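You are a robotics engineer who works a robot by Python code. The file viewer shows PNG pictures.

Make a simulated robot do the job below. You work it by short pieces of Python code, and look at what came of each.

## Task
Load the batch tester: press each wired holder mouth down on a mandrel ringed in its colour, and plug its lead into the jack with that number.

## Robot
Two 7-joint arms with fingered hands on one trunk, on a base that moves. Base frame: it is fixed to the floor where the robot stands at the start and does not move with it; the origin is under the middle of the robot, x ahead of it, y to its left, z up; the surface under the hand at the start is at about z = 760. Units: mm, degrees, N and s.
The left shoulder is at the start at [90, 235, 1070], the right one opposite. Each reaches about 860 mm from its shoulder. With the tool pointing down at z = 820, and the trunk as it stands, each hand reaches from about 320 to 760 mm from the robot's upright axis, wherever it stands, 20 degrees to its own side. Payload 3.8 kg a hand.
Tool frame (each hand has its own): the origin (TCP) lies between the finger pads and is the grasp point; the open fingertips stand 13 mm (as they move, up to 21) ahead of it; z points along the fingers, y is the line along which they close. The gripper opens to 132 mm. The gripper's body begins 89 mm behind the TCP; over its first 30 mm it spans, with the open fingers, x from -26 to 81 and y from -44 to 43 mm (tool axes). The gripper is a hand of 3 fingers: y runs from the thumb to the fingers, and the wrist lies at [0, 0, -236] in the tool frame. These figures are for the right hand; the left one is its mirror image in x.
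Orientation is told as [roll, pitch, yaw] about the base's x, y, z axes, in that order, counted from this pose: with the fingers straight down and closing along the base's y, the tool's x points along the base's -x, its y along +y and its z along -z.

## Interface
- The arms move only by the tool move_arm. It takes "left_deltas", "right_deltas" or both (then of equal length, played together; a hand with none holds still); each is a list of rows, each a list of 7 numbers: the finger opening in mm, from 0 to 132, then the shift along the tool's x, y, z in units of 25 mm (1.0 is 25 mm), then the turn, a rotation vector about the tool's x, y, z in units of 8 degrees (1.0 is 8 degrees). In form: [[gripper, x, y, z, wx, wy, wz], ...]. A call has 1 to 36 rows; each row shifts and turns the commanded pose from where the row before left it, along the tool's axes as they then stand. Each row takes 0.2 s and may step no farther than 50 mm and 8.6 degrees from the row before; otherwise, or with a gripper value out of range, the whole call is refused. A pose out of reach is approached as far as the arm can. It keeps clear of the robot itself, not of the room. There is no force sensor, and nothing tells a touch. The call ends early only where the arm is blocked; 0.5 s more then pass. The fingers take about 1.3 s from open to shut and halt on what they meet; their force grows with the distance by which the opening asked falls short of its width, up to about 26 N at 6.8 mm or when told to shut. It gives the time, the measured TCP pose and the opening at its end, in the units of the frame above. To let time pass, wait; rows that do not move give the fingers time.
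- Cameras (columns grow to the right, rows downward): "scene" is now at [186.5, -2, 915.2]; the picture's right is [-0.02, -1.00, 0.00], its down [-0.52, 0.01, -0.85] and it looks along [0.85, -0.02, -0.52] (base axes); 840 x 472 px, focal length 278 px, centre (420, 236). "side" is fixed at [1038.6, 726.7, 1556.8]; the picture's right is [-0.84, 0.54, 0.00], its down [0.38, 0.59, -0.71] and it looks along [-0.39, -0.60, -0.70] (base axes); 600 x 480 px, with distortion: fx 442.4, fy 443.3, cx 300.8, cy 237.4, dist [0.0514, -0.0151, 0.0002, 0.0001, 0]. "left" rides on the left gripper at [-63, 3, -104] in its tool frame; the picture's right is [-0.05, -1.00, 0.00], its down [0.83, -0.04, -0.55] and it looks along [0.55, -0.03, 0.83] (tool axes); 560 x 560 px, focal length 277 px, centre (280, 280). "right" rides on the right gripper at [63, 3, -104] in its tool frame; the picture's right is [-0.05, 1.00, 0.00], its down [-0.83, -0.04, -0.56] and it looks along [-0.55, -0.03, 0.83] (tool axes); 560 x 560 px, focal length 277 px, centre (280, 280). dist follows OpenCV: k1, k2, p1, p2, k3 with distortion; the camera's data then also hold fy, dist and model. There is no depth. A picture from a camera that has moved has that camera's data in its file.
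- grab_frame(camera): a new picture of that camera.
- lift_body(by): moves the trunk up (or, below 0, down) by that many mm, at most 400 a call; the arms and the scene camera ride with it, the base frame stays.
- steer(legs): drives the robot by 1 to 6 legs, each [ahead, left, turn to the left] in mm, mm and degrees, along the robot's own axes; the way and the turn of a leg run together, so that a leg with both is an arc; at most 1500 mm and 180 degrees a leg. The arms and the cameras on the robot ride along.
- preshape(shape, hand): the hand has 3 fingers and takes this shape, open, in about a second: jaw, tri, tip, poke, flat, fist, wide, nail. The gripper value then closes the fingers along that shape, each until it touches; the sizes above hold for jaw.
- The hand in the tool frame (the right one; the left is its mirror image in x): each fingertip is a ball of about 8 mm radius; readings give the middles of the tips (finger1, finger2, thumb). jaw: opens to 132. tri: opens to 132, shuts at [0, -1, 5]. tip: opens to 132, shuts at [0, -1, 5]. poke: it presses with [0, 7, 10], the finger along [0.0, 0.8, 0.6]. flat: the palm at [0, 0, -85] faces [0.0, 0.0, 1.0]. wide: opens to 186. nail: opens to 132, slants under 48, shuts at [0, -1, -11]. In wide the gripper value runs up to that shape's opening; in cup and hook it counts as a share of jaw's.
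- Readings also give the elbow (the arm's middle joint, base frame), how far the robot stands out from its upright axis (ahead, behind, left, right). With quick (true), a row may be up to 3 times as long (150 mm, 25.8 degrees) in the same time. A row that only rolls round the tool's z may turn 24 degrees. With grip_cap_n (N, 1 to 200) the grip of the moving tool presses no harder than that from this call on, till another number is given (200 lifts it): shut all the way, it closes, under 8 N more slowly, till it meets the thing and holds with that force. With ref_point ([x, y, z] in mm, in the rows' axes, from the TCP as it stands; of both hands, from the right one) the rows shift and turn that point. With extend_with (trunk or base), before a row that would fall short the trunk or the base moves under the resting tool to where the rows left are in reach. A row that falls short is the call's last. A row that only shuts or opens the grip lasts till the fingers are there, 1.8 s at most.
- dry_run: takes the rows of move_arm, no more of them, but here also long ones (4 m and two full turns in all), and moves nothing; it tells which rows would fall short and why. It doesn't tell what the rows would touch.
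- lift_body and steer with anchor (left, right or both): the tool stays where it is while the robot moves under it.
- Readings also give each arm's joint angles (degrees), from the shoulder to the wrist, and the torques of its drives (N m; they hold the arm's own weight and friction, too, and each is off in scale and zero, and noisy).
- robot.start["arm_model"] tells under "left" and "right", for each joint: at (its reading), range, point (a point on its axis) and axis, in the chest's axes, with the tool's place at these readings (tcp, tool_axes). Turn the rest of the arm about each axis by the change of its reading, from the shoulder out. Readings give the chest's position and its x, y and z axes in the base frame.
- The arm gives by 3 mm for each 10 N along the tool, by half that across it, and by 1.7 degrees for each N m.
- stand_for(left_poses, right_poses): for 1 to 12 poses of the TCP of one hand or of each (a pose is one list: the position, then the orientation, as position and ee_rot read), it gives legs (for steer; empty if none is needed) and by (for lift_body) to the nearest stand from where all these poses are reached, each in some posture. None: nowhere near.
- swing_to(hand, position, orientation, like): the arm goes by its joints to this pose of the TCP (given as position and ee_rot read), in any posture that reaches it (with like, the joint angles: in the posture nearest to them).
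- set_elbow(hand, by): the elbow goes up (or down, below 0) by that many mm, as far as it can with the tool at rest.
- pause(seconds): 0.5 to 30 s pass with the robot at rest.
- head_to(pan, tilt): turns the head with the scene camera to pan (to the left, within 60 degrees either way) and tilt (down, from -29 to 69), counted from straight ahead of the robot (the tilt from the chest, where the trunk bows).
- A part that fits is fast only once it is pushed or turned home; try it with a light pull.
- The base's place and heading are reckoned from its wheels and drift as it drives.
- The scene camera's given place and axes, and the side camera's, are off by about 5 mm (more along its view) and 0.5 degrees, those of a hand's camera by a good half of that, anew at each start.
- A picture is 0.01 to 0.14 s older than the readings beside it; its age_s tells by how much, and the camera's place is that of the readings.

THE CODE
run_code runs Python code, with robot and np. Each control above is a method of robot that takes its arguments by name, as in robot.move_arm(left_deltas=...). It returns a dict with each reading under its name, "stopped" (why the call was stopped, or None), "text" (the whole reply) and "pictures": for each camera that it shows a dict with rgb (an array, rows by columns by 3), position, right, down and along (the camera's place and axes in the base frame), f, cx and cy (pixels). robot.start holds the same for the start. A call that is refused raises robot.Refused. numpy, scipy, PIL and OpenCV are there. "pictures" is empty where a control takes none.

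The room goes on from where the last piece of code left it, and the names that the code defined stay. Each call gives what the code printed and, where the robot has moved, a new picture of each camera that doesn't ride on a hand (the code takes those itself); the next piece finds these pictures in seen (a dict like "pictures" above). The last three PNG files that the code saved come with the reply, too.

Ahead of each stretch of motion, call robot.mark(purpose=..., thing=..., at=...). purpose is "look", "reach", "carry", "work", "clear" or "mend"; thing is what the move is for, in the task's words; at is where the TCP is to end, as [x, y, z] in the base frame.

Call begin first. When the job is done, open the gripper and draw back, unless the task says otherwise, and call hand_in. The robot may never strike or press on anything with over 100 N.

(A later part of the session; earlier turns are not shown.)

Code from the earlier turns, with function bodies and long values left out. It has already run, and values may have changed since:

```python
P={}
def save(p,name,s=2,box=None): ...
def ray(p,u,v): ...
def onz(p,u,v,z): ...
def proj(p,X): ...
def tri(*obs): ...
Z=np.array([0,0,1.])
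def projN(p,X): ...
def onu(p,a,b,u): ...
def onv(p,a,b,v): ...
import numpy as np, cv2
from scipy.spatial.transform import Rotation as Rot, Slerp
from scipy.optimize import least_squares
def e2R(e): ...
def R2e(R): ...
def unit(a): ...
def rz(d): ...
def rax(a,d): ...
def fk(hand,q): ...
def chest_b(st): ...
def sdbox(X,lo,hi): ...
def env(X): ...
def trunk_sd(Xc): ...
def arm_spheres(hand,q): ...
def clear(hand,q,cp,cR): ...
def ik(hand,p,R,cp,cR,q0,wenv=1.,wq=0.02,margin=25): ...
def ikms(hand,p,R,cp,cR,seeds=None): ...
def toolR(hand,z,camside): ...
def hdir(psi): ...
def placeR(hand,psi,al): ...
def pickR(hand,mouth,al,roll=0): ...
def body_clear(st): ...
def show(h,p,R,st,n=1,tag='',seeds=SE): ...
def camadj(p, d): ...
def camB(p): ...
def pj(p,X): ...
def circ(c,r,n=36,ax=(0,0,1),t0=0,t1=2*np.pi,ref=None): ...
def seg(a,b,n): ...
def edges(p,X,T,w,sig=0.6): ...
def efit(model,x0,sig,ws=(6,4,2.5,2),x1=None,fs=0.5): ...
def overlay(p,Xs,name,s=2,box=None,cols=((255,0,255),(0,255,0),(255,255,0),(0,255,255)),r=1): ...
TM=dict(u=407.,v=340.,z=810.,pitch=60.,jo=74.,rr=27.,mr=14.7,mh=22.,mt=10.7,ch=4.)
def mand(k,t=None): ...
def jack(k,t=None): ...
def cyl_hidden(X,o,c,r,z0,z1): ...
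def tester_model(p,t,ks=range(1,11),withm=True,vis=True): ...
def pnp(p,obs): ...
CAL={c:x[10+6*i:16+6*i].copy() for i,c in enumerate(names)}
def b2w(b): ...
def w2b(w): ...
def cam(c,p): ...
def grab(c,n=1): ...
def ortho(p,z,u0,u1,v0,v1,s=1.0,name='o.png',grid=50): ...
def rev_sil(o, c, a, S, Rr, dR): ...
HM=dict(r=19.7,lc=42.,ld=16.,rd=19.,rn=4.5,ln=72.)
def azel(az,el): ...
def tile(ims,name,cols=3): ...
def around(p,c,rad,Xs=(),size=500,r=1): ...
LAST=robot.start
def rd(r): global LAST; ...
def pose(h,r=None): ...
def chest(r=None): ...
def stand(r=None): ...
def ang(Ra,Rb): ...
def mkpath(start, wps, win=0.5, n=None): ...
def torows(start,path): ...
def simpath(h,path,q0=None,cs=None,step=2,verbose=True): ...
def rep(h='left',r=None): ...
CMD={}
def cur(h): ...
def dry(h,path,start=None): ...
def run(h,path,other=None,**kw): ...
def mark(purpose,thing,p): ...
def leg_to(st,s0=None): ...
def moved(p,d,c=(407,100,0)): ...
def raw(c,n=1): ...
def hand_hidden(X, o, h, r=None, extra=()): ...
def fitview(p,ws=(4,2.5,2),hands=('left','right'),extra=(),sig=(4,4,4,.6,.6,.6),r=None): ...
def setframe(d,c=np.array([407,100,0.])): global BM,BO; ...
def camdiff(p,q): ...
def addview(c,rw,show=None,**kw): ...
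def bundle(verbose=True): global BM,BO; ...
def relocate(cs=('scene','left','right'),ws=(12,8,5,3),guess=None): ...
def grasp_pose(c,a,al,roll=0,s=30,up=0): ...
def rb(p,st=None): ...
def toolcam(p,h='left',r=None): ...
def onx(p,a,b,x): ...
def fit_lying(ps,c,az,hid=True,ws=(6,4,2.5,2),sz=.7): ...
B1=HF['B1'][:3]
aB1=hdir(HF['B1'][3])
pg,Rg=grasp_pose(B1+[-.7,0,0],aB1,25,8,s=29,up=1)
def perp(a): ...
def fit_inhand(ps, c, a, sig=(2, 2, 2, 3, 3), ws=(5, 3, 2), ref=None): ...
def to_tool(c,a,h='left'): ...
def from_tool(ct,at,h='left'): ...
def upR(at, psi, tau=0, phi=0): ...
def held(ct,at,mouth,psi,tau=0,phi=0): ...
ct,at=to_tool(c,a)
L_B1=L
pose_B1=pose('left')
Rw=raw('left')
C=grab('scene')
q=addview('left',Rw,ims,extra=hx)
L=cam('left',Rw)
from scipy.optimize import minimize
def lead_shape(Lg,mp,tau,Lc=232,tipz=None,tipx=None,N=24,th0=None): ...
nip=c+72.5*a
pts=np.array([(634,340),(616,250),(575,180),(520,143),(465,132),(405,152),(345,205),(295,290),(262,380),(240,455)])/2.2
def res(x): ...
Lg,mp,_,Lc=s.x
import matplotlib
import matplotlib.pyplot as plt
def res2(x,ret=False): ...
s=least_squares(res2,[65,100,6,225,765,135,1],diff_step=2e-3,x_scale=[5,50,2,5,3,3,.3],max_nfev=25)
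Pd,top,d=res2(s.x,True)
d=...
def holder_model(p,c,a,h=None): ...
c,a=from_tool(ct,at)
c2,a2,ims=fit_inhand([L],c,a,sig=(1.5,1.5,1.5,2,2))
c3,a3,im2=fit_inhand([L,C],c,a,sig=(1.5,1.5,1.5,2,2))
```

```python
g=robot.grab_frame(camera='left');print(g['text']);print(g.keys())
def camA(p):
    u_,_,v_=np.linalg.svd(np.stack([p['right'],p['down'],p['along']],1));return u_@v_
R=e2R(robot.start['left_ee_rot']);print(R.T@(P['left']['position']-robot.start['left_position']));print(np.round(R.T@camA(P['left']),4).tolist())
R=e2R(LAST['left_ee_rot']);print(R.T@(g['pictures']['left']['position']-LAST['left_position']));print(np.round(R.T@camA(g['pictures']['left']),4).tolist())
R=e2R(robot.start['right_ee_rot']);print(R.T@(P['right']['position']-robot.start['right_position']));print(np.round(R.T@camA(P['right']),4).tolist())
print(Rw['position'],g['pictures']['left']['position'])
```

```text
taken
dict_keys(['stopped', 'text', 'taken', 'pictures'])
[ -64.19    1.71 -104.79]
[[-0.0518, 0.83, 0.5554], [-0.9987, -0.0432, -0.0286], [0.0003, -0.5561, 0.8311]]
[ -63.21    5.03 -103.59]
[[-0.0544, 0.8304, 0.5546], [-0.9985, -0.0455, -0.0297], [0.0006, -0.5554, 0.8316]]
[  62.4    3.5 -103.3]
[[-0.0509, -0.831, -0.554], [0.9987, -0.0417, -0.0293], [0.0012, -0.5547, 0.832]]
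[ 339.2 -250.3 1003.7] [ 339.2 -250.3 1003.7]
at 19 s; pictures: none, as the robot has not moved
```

```python
CT_A=np.array([[-0.0525,0.8305,0.5546],[-0.9986,-0.0435,-0.0292],[0,-0.5554,0.8316]]);u_,_,v_=np.linalg.svd(CT_A);CT_A=u_@v_
CT_p=np.array([-63.,3,-104])
def camtool():
    p=dict(position=CT_p,right=CT_A[:,0],down=CT_A[:,1],along=CT_A[:,2]);return camadj(p,CAL['left'])
def tool_of(p):
    k=camtool();R=camA(p)@camA(k).T;return p['position']-R@k['position'],R
def cam_at(p,tp):
    k=camtool();q={a:b for a,b in p.items() if not a.startswith('sm')};q['position']=tp[0]+tp[1]@k['position']
    for n in ('right','down','along'): q[n]=tp[1]@k[n]
    return q
def dpose(a,b): return np.concatenate([a[0]-b[0],np.degrees(Rot.from_matrix(a[1]@b[1].T).as_rotvec())])
print('pic-cmd',dpose(tool_of(L),cur('left')),'read-cmd',dpose(pose('left'),cur('left')),'fit-cmd',dpose(tool_of(q),cur('left')))
print('B1 pic-cmd',dpose(tool_of(L_B1),(pg,Rg)),'read-cmd',dpose(pose_B1,(pg,Rg)))
TOOL0=(np.zeros(3),np.eye(3))
def hid_tool(X,o,r=None):
    r=r or LAST;caps=[]
    for t in r['left_fingertips']:
        t=np.array(t);sg=np.sign(t[1]);w=abs(t[1]);k1=np.array([t[0],sg*(w*.78+17),-17]);k2=np.array([t[0],sg*(w*.45+37),-48]);k3=np.array([t[0],sg*30,-98])
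        caps+=[(t,k1,9.3),(k1,k2,13),(k2,k3,15)]
    caps.append((np.array([0,-22,-112.]),np.array([0,22,-112.]),30))
    d=X-o;Ln=np.linalg.norm(d,axis=1);d=d/Ln[:,None];hid=np.zeros(len(X),bool)
    for a,b,rr in caps:
        for s in np.linspace(0,1,8):
            c=a+(b-a)*s-o;t=d@c;hid|=(t>0)&(t<Ln)&(c@c-t*t<rr*rr)
    return hid
def fit_held(p,c,a,sig=(1.5,1.5,1.5,2.5,2.5),ws=(5,3,2,1.5)):
    p=cam_at(p,TOOL0);e1,e2=perp(a);edges(p,*circ(c,5,2),2)
    def ca(x):
        a2=unit(a+np.radians(x[3])*e1+np.radians(x[4])*e2);return c+30*a+x[:3]-30*a2,a2
    k=~hid_tool(holder_model(p,c,a)[0]-unit(c+30*a-p['position'])*10,p['position'])
    def model(x):
        X,T,W=holder_model(p,*ca(x));return [(p,X,T,W*k)]
    x,sd=efit(model,np.zeros(5),sig,ws);c2,a2=ca(x);print('held change',x,'sd',sd,'->',c2,a2,'alpha %.1f'%np.degrees(np.arcsin(-a2[2])),'mid',c2+30*a2)
    _,X,T,W=model(x)[0];return c2,a2,around(p,c2+35*a2,48,[X[W>0]],640,r=1.3)
a0=Rg.T@aB1;c0=Rg.T@(B1-pg)
cA,aA,i1=fit_held(L_B1,c0,a0)
cB,aB,i2=fit_held(L,cA,aA)
tile([i1,i2],'a.png')
```

```text
pic-cmd [ 2.1  -0.11 -0.54  0.1   0.04  0.13] read-cmd [ 0.34 -0.98 -0.02  0.14 -0.04  0.05] fit-cmd [2.41 0.32 0.91 0.19 0.29 0.11]
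B1 pic-cmd [ 1.13 -2.23 -1.    0.06  0.01  0.04] read-cmd [-0.95  1.06  1.36  0.14  0.    0.14]
held change [-1.57  0.51 -0.72  0.59  0.03] sd [0.42 0.07 0.5  0.27 0.13] -> [24.12 -0.03 17.5 ] [-0.9  -0.   -0.43] alpha 25.6 mid [-2.94 -0.05  4.54]
held change [-0.55  0.11 -0.26  2.02 -0.1 ] sd [0.43 0.07 0.49 0.32 0.15] -> [23.09  0.01 18.19] [-0.89  0.   -0.46] alpha 27.6 mid [-3.49  0.06  4.29]
at 19 s; pictures: a.png
```

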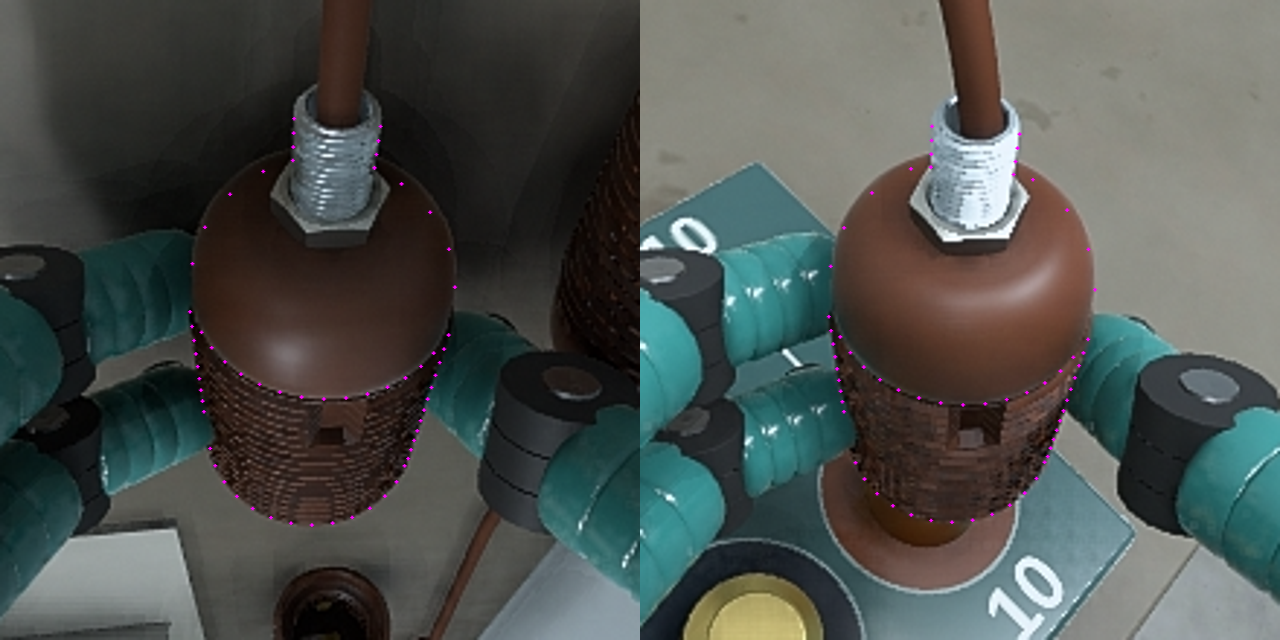

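```python
def hand_hidden(X,o,h,r=None,extra=(),tp=None):
    r=r or LAST;p,R=tp or pose(h,r);hid=hid_tool((X-p)@R,R.T@(o-p),{'left_fingertips':r[h+'_fingertips']})
    d=X-o;Ln=np.linalg.norm(d,axis=1);d=d/Ln[:,None]
    for a,b,rr in extra:
        for s in np.linspace(0,1,8):
            c=a+(b-a)*s-o;t=d@c;hid|=(t>0)&(t<Ln)&(c@c-t*t<rr*rr)
    return hid
def locate(p,extra=(),sig=(1.5,1.5,1.5,.12,.12,.12),apply=True,ws=(5,3,2,1.5)):
    # fit the tester in a left picture, starting from the commanded pose; returns the fitted camera
    p0=cam_at(p,cur('left'));X,T,W=tester_model(p0,TM);W[hand_hidden(X,p0['position'],'left',extra=extra,tp=cur('left'))]=0
    x=pj(p0,X);dd=(X-p0['position'])@p0['along'];k=(W>0)&(dd>20)&(x[:,0]>3)&(x[:,0]<557)&(x[:,1]>3)&(x[:,1]<557);X,T,W=X[k],T[k],W[k]
    edges(p0,X[:2],T[:2],2);d,sd=efit(lambda d:[(camadj(p0,d),X,T,W)],np.zeros(6),sig,ws,fs=.7);q=camadj(p0,d)
    print('locate n',len(X),'true-cmd',dpose(tool_of(q),cur('left')),'pic-cmd',dpose(tool_of(p),cur('left'))[:3],'sd',sd[:3])
    if apply: CMD['left']=tool_of(q)
    return q,X
ct,at=cB,aB
def heldcaps():
    p,R=cur('left');return [(p+R@(ct+at*8),p+R@(ct+at*48),21)]
q,X=locate(L,heldcaps())
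overlay(q,[X],'b.png',3.5,(0,170,380,500))
M=mand(10)
hov=held(ct,at,M+[0,0,30],-50)
path=mkpath(cur('left'),[(*held(ct,at,M+[0,1,40],-50,2,30),0,90,25),(*hov,0,50)],win=.4)
mark('carry','brown holder',held(ct,at,M,-50)[0])
r=run('left',path)
L=grab('left');C=grab('scene');S=grab('side')
c_,a_,i1=fit_held(L,ct,at)
q,X=locate(L,heldcaps(),apply=False)
tile([overlay(q,[X],None,1.7),i1],'a.png')
save(C,'c.png',7,(390,20,560,180))
```

```text
locate n 57 true-cmd [ 1.75  0.23 -0.24  0.01 -0.02  0.04] pic-cmd [ 2.1  -0.11 -0.54] sd [0.42 0.49 0.81]
t 20.4 stopped None | tcp [ 401.76 -193.96  867.85] z [ 0.57 -0.68 -0.46] grip 31.3 q [120.1, 12.3, -93.5, 72.7, -147.9, 80.9, 15.4] elb [ 461.  175. 1063.]
   off cmd [-1.31  0.03 -0.44] 0.07 deg
held change [ 0.3  -0.06  0.08  0.59 -0.16] sd [0.43 0.07 0.48 0.31 0.14] -> [23.25 -0.13 18.54] [-0.88  0.   -0.47] alpha 28.2 mid [-3.19  0.01  4.36]
locate n 58 true-cmd [-0.32  1.27  0.29  0.03  0.   -0.05] pic-cmd [-0.84  1.71 -0.22] sd [0.36 0.41 0.67]
at 21 s; pictures: scene, side, b.png, a.png, c.png
```

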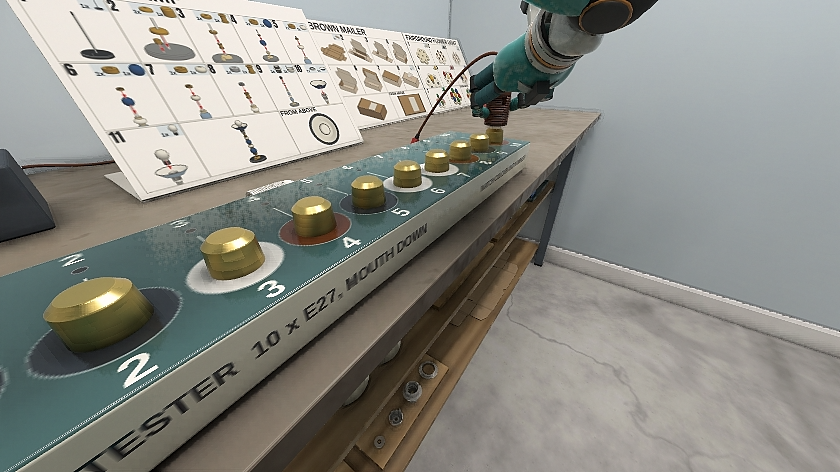

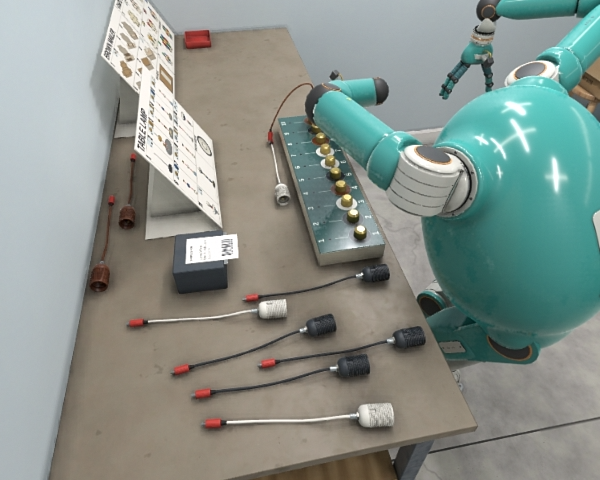

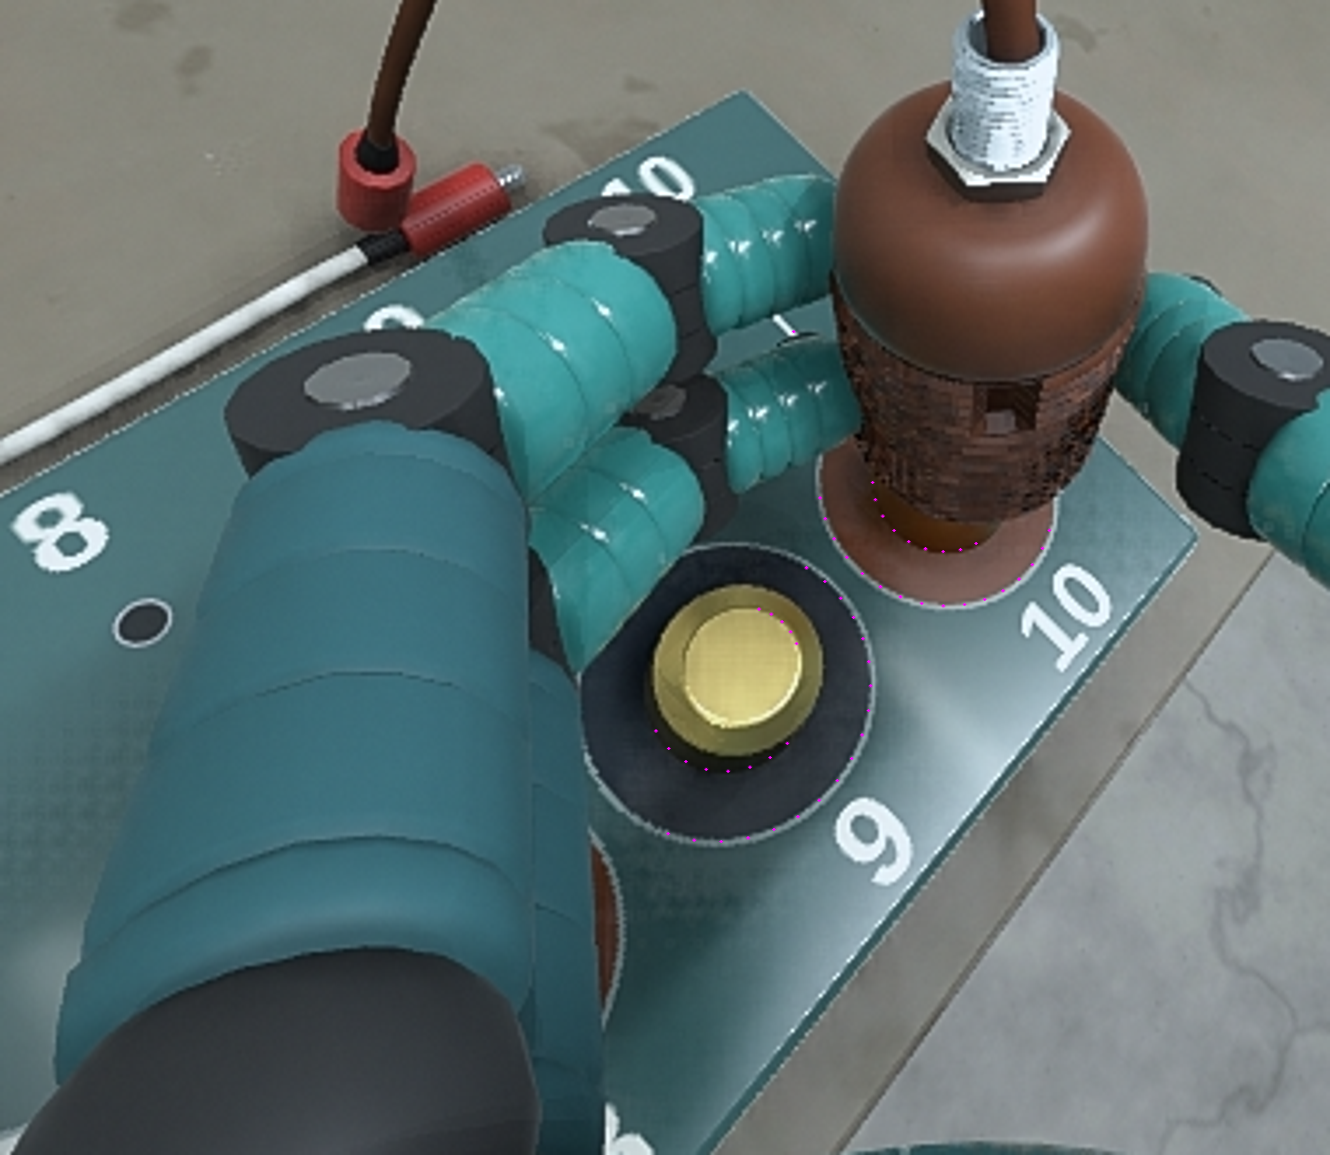

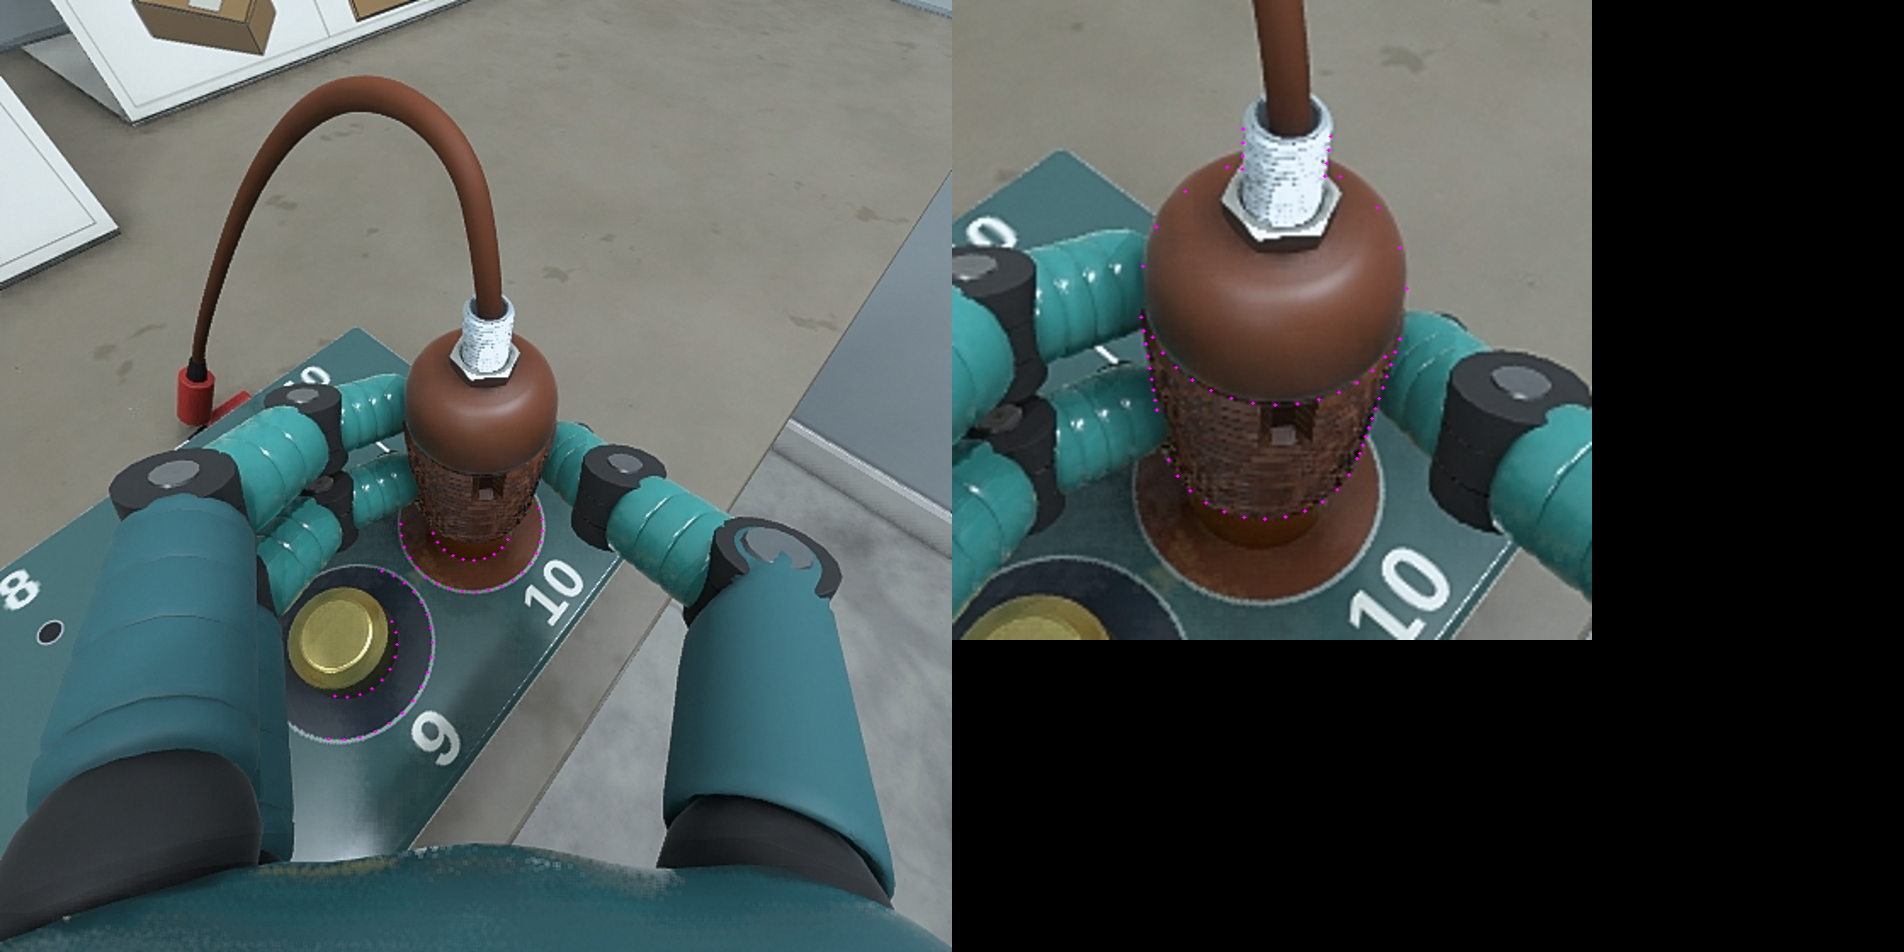

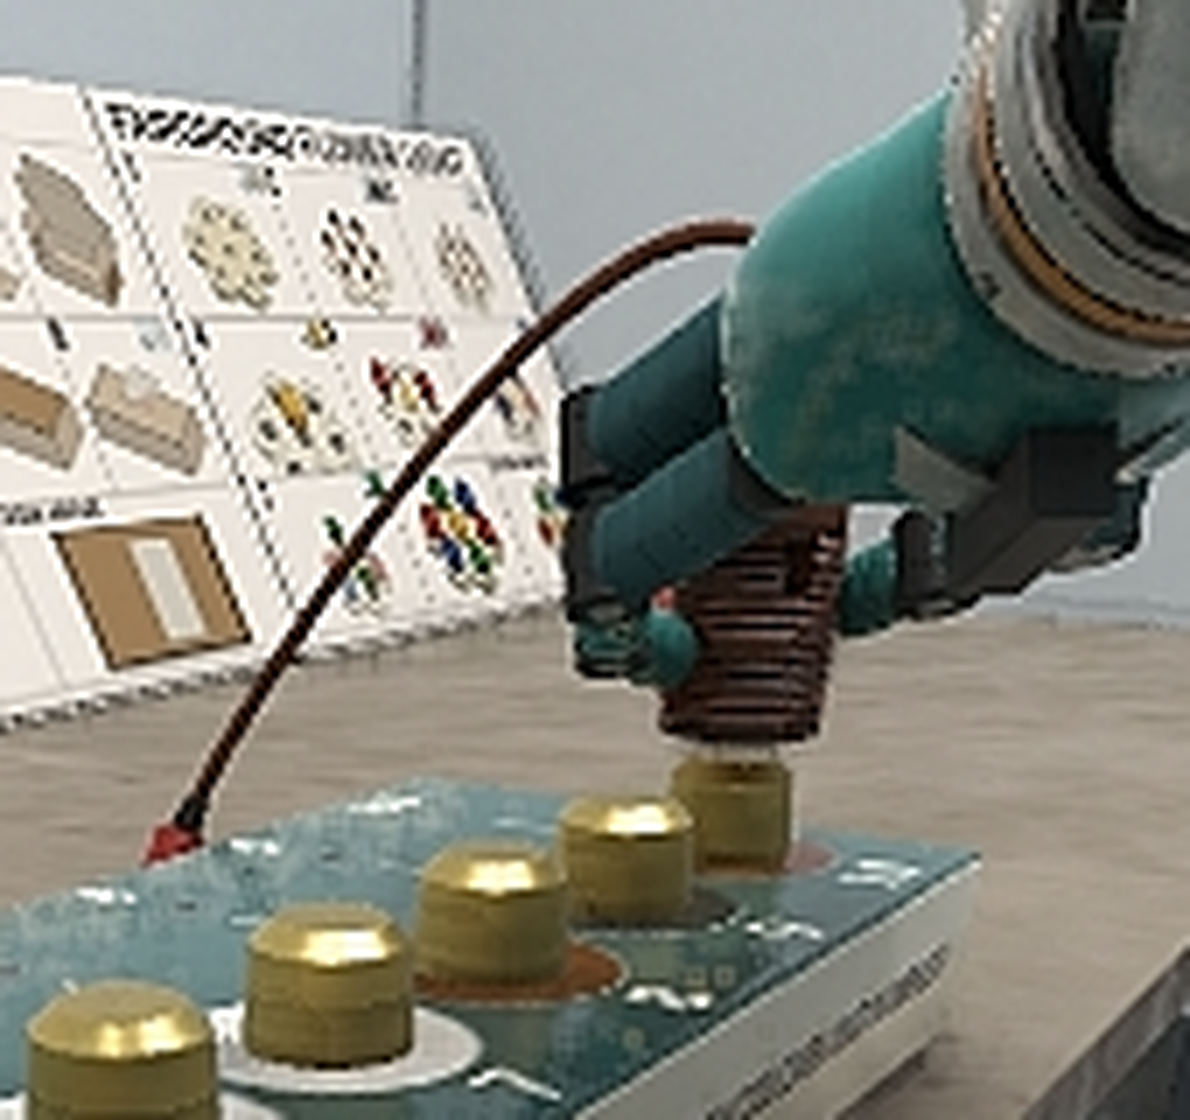

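```python
CMD['left']=tool_of(q);ct,at=c_,a_
tq0=np.array(LAST['left_joint torques'])
path=mkpath(cur('left'),[(*held(ct,at,M+[0,0,24],-50),0,30),(*held(ct,at,M+[0,0,-3],-50),0,28)],win=.3)
path+=[path[-1]]
mark('work','brown holder',path[-1][0])
r=run('left',path);print(np.array(r['left_joint torques'])-tq0,r['left_fingertips'])
L=grab('left');C=grab('scene');S=grab('side')
c_,a_,i1=fit_held(L,ct,at)
q,X=locate(L,heldcaps(),apply=False,sig=(3,3,3,.3,.3,.3))
tp=tool_of(q);print('mouth-M',tp[0]+tp[1]@c_-M,'axis',tp[1]@a_)
tile([overlay(q,[X],None,1.7),i1],'a.png')
save(C,'c.png',7,(390,20,560,180))
```

```text
t 22.6 stopped None | tcp [ 401.82 -195.22  839.35] z [ 0.57 -0.68 -0.46] grip 31.3 q [120.2, 10.1, -98.7, 69.6, -146.5, 77.7, 18.6] elb [ 450.  173. 1056.]
   off cmd [-1.35 -1.23  3.7 ] 0.54 deg
[-4.49 -1.12 -1.9   0.33  1.53 -0.82 -0.04] [[-12.7, 23.7, 4.7], [11.9, 22.0, 5.5], [0.6, -23.6, 3.5]]
held change [-0.77  0.23 -0.03  1.59 -0.1 ] sd [0.45 0.08 0.51 0.36 0.17] -> [22.08  0.04 19.24] [-0.87  0.01 -0.5 ] alpha 29.8 mid [-3.96  0.24  4.34]
locate n 48 true-cmd [-0.25 -0.    4.42  0.02 -0.13 -0.16] pic-cmd [-1.11  0.44  5.26] sd [0.68 0.75 0.47]
mouth-M [ 0.68 -0.8   2.13] axis [-0.02  0.02  1.  ]
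at 23 s; pictures: scene, side, a.png, c.png
```

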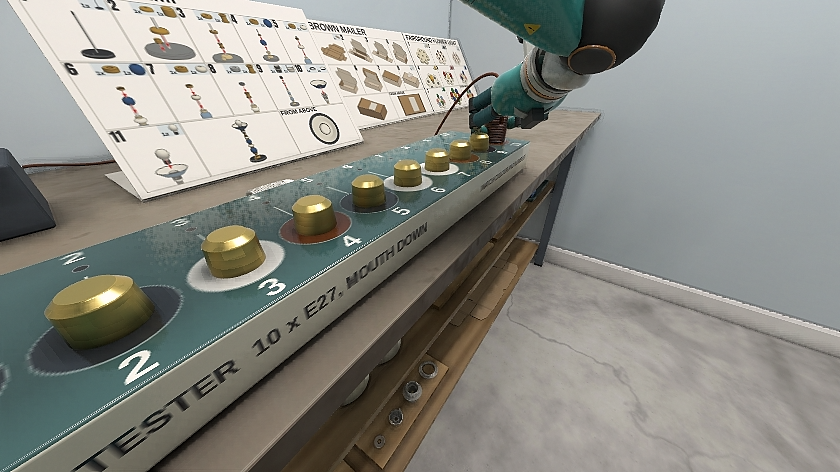

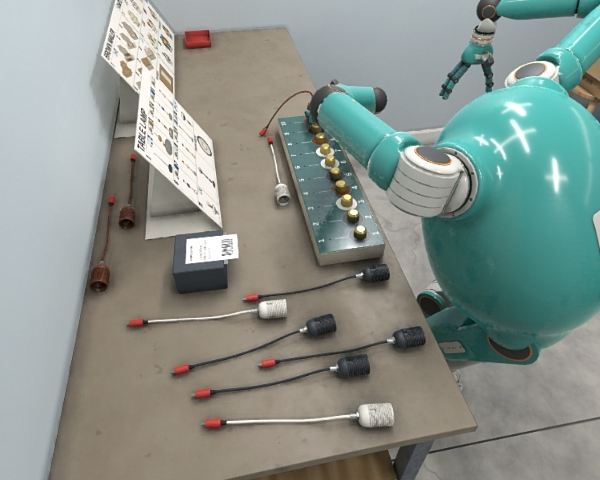

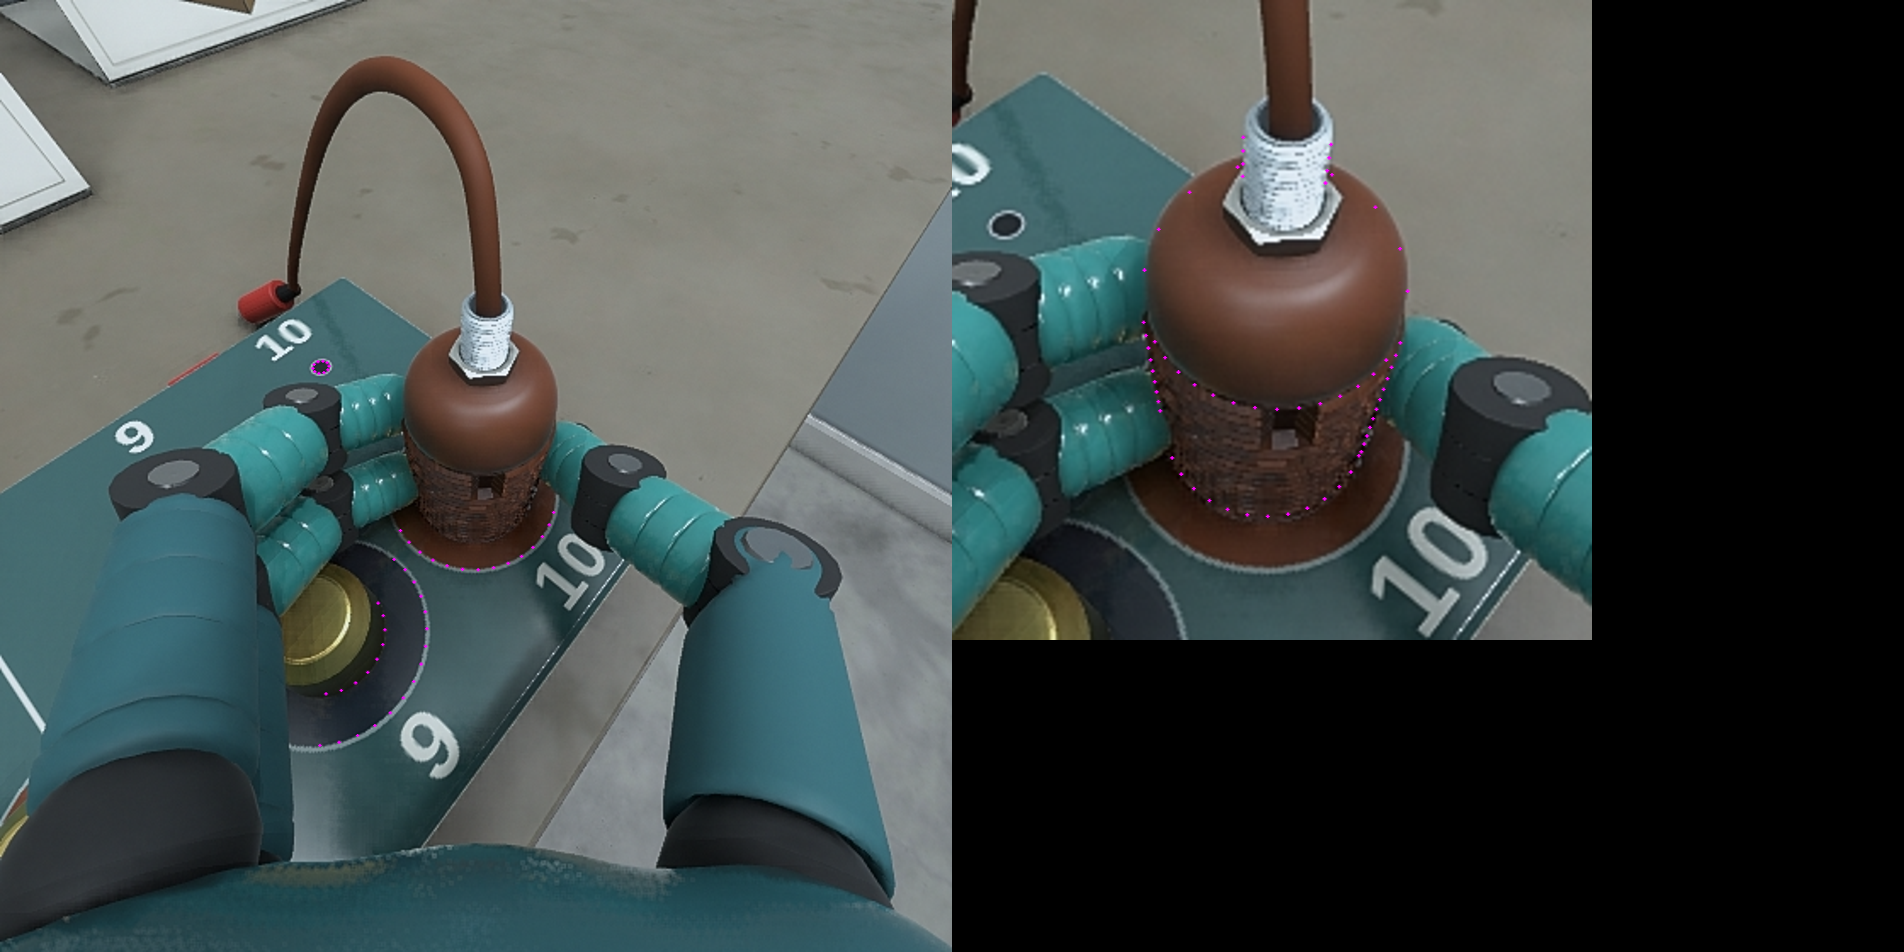

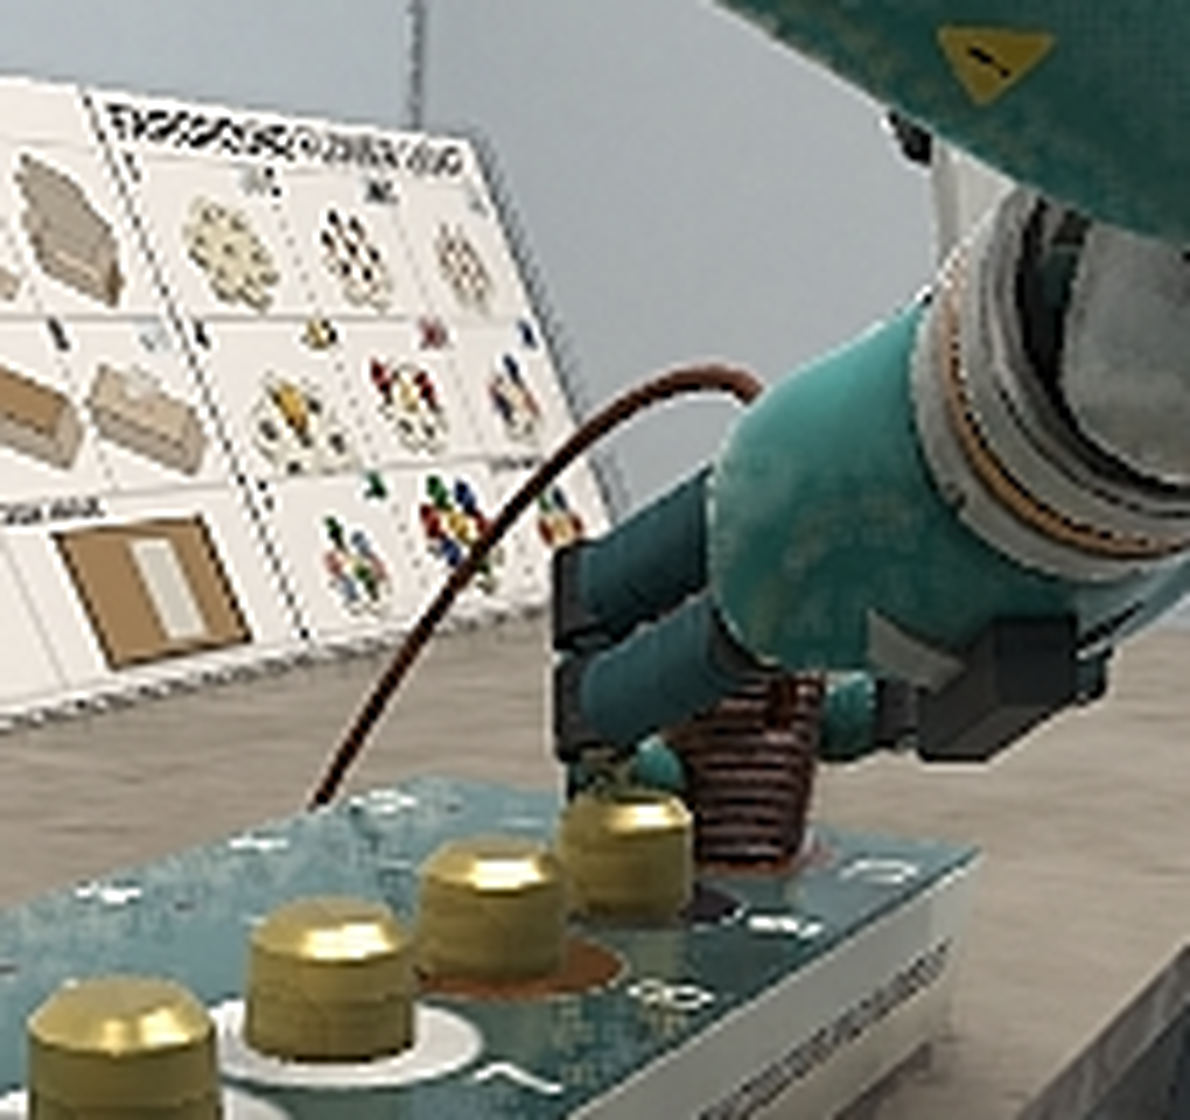

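```python
Lt=cam_at(L,TOOL0)
for nm,(a_x,b_x,x_) in dict(fDIP=(303,396,-21),fPIP=(175,473,-23),f2DIP=(319,483,3),tDIP=(621,463,-9),tPIP=(779,547,-11)).items(): print(nm,onx(Lt,a_x/1.7,b_x/1.7,x_))
def finger_pts(tips):
    # surface-like spheres of the three fingers in the tool frame
    sp=[]
    for t in tips:
        t=np.array(t,float);sg=np.sign(t[1]);w=abs(t[1]);k1=np.array([t[0],sg*(w*.78+17),-17]);k2=np.array([t[0],sg*(w*.45+37),-48]);k3=np.array([t[0],sg*30,-98])
        for a,b,r0,r1 in ((t,k1,8,8.3),(k1,k2,9,9.5),(k2,k3,11,12)):
            for s in np.linspace(0,1,6): sp.append([*(a+(b-a)*s),r0+(r1-r0)*s])
        for k,rr,hl in ((k1,9,9),(k2,11,11)):
            for th in np.linspace(0,2*np.pi,12,endpoint=False):
                for e in (-hl,hl): sp.append([k[0]+e,k[1]+rr*np.cos(th),k[2]+rr*np.sin(th),0])
    return np.array(sp)
sp=finger_pts(LAST['left_fingertips']);Xw=tp[0]+sp[:,:3]@tp[1].T
def sd_mand(X,k):
    c=mand(k);rr=np.hypot(X[:,0]-c[0],X[:,1]-c[1]);z=X[:,2]-c[2]
    return np.maximum(np.maximum(rr-15.1,z-22.3),(rr-9.8)*.62+(z-22.3)*.78)
d=sd_mand(Xw,9)-sp[:,3];i=np.argsort(d)[:4];print(np.c_[d[i],sp[i],Xw[i]-mand(9)])
def jac(h='left',r=None):
    r=r or LAST;cp,cR=chest(r);t,T,pts,axs=fk(h,r[h+'_joint angles'])
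    return np.concatenate([cR@np.cross(axs,t-pts).T/1000,cR@axs.T])
J=jac();dt=np.array(LAST['left_joint torques'])-tq0
print('force on the tool',np.linalg.lstsq(J[:3].T,-dt,rcond=None)[0],J[:3].T@[0,0,-10],dt)
overlay(q,[Xw[sp[:,3]==0],circ(mand(10),18.9,60)[0]],'a.png',7,(140,210,340,420))
```

```text
fDIP [-21.    37.71 -13.8 ]
fPIP [-23.    46.16 -46.77]
f2DIP [  3.    38.29 -11.1 ]
tDIP [ -9.   -31.78 -15.2 ]
tPIP [-11.   -51.46 -44.01]
[[  1.    11.9   36.71 -23.2    9.1    7.91 -12.39  31.35]
 [  1.85  20.9   41.95 -21.5    0.    10.23  -6.89  22.65]
 [  1.88  20.9   38.66 -24.79   0.     5.84  -6.76  24.18]
 [  2.41  11.9   34.16 -17.     9.     9.45 -18.21  28.41]]
force on the tool [-0.64  3.08  8.55] [-6.18 -1.7  -2.03  1.32  1.93 -0.69 -0.  ] [-4.49 -1.12 -1.9   0.33  1.53 -0.82 -0.04]
at 23 s; pictures: a.png
```

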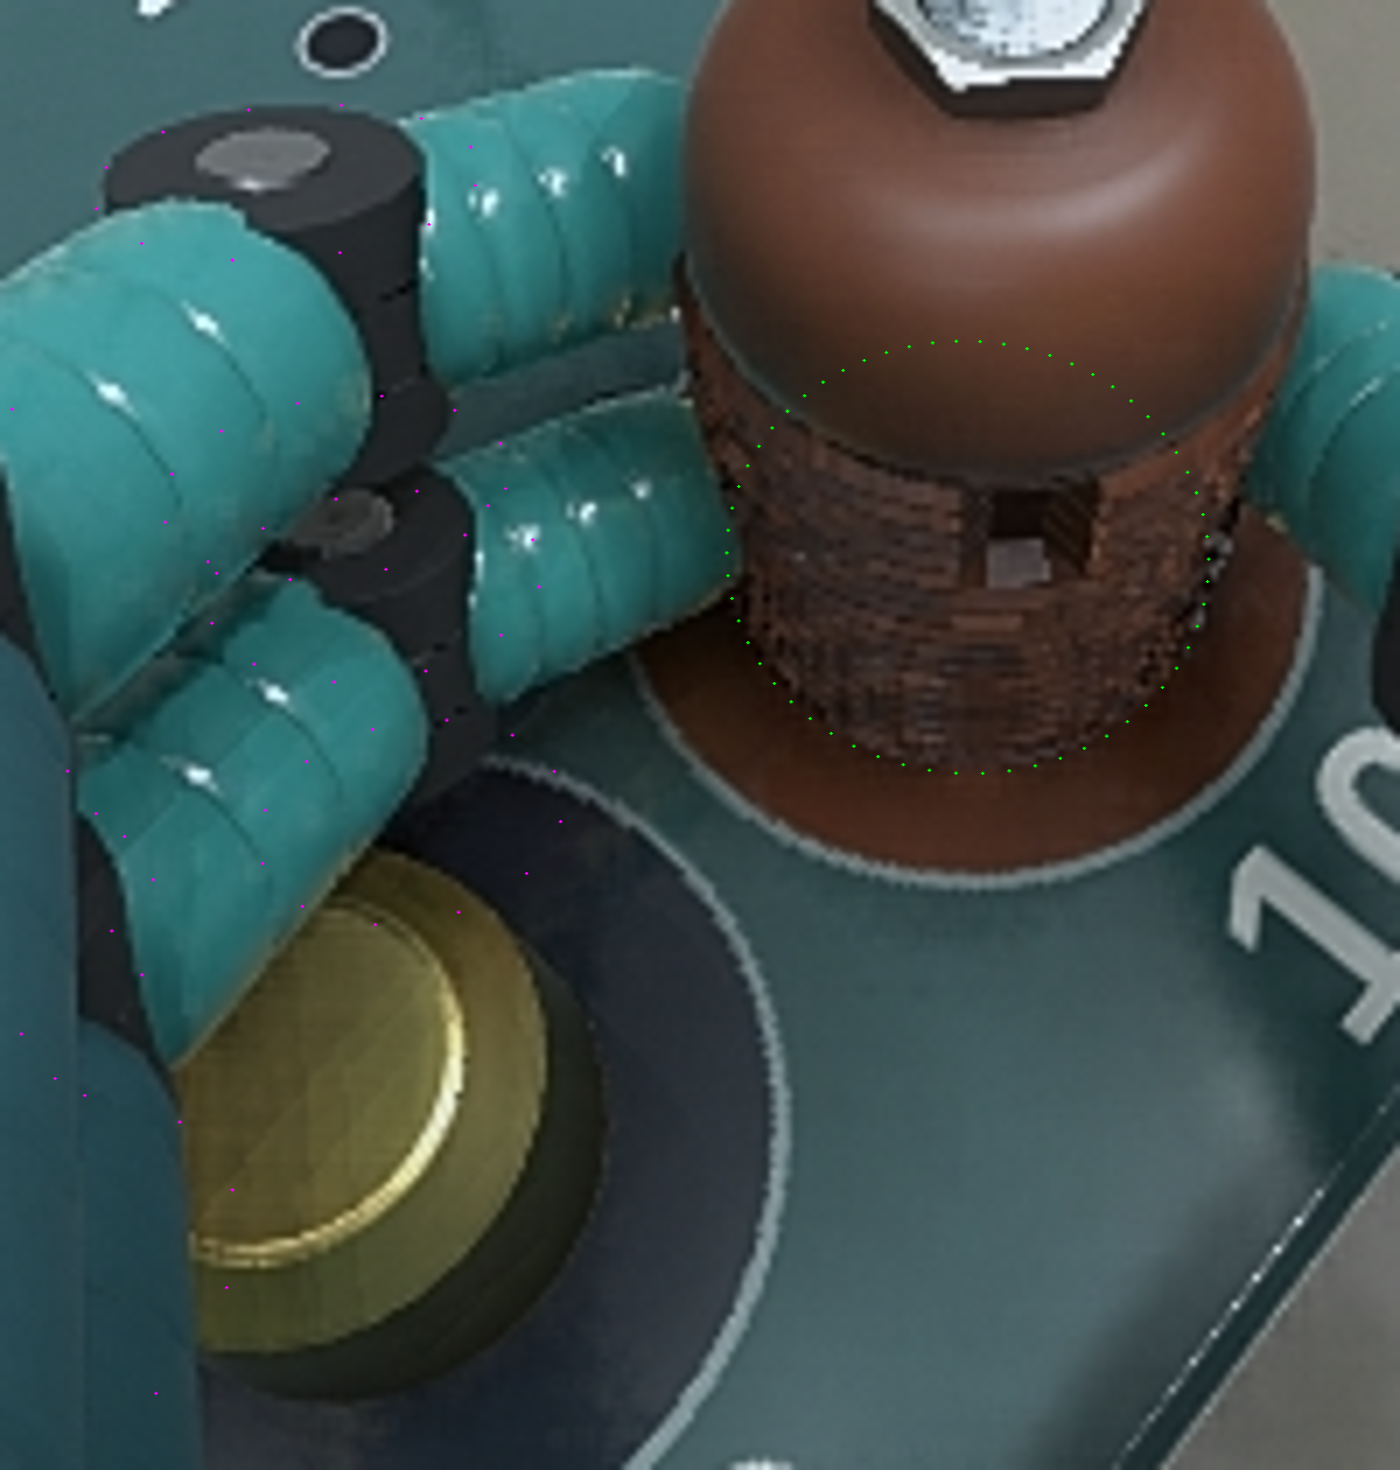

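```python
p_,R_c=cur('left');Lprev=L;qprev=q
path=[(p_-[0,0,2],R_c,0),(p_-[0,0,4],R_c,0),(p_-[0,0,4],R_c,0)]
r=run('left',path)
def force(tq0,r=None):
    r=r or LAST;J=jac('left',r);dt=np.array(r['left_joint torques'])-tq0
    return np.linalg.lstsq(J[:3].T,-dt,rcond=None)[0]
print('force',force(tq0),r['left_fingertips'])
L=grab('left');C=grab('scene');S=grab('side')
c_,a_,i1=fit_held(L,c_,a_)
sv=CMD['left'];CMD['left']=(sv[0]+[0,0,7],sv[1])
q,X=locate(L,heldcaps(),apply=False,sig=(3,3,3,.3,.3,.3));CMD['left']=sv
tp=tool_of(q);print('mouth-M',tp[0]+tp[1]@c_-M,'axis',tp[1]@a_,'tcp',tp[0],'prev',tool_of(qprev)[0])
tile([overlay(qprev,[circ(mand(10),18.9,60)[0]],None,5,(180,160,360,360)),overlay(q,[circ(mand(10),18.9,60)[0]],None,5,(180,160,360,360))],'a.png')
overlay(C,[circ(mand(10),18.9,20)[0]],'c.png',16,(460,100,530,160))
```

```text
t 23.5 stopped None | tcp [ 401.82 -195.22  838.95] z [ 0.57 -0.68 -0.46] grip 31.6 q [120.1, 9.9, -98.8, 69.4, -146.9, 77.8, 18.9] elb [ 450.  172. 1057.]
   off cmd [-1.35 -1.23  7.3 ] 0.85 deg
force [ 0.17  0.8  14.12] [[-12.7, 23.7, 4.7], [11.9, 22.0, 5.5], [0.6, -23.6, 3.5]]
held change [-0.13  0.24  0.19 -0.31  0.29] sd [0.47 0.08 0.56 0.34 0.18] -> [22.03  0.43 19.29] [-0.87  0.   -0.49] alpha 29.5 mid [-4.09  0.48  4.53]
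locate n 49 true-cmd [-0.28 -0.14  1.34  0.01 -0.17 -0.04] pic-cmd [-0.43 -0.21  0.86] sd [0.67 0.75 0.46]
mouth-M [ 1.02 -0.73  2.07] axis [-0.02  0.01  1.  ] tcp [ 402.88 -194.13  839.99] prev [ 402.92 -193.99  840.07]
at 24 s; pictures: scene, side, a.png, c.png
```

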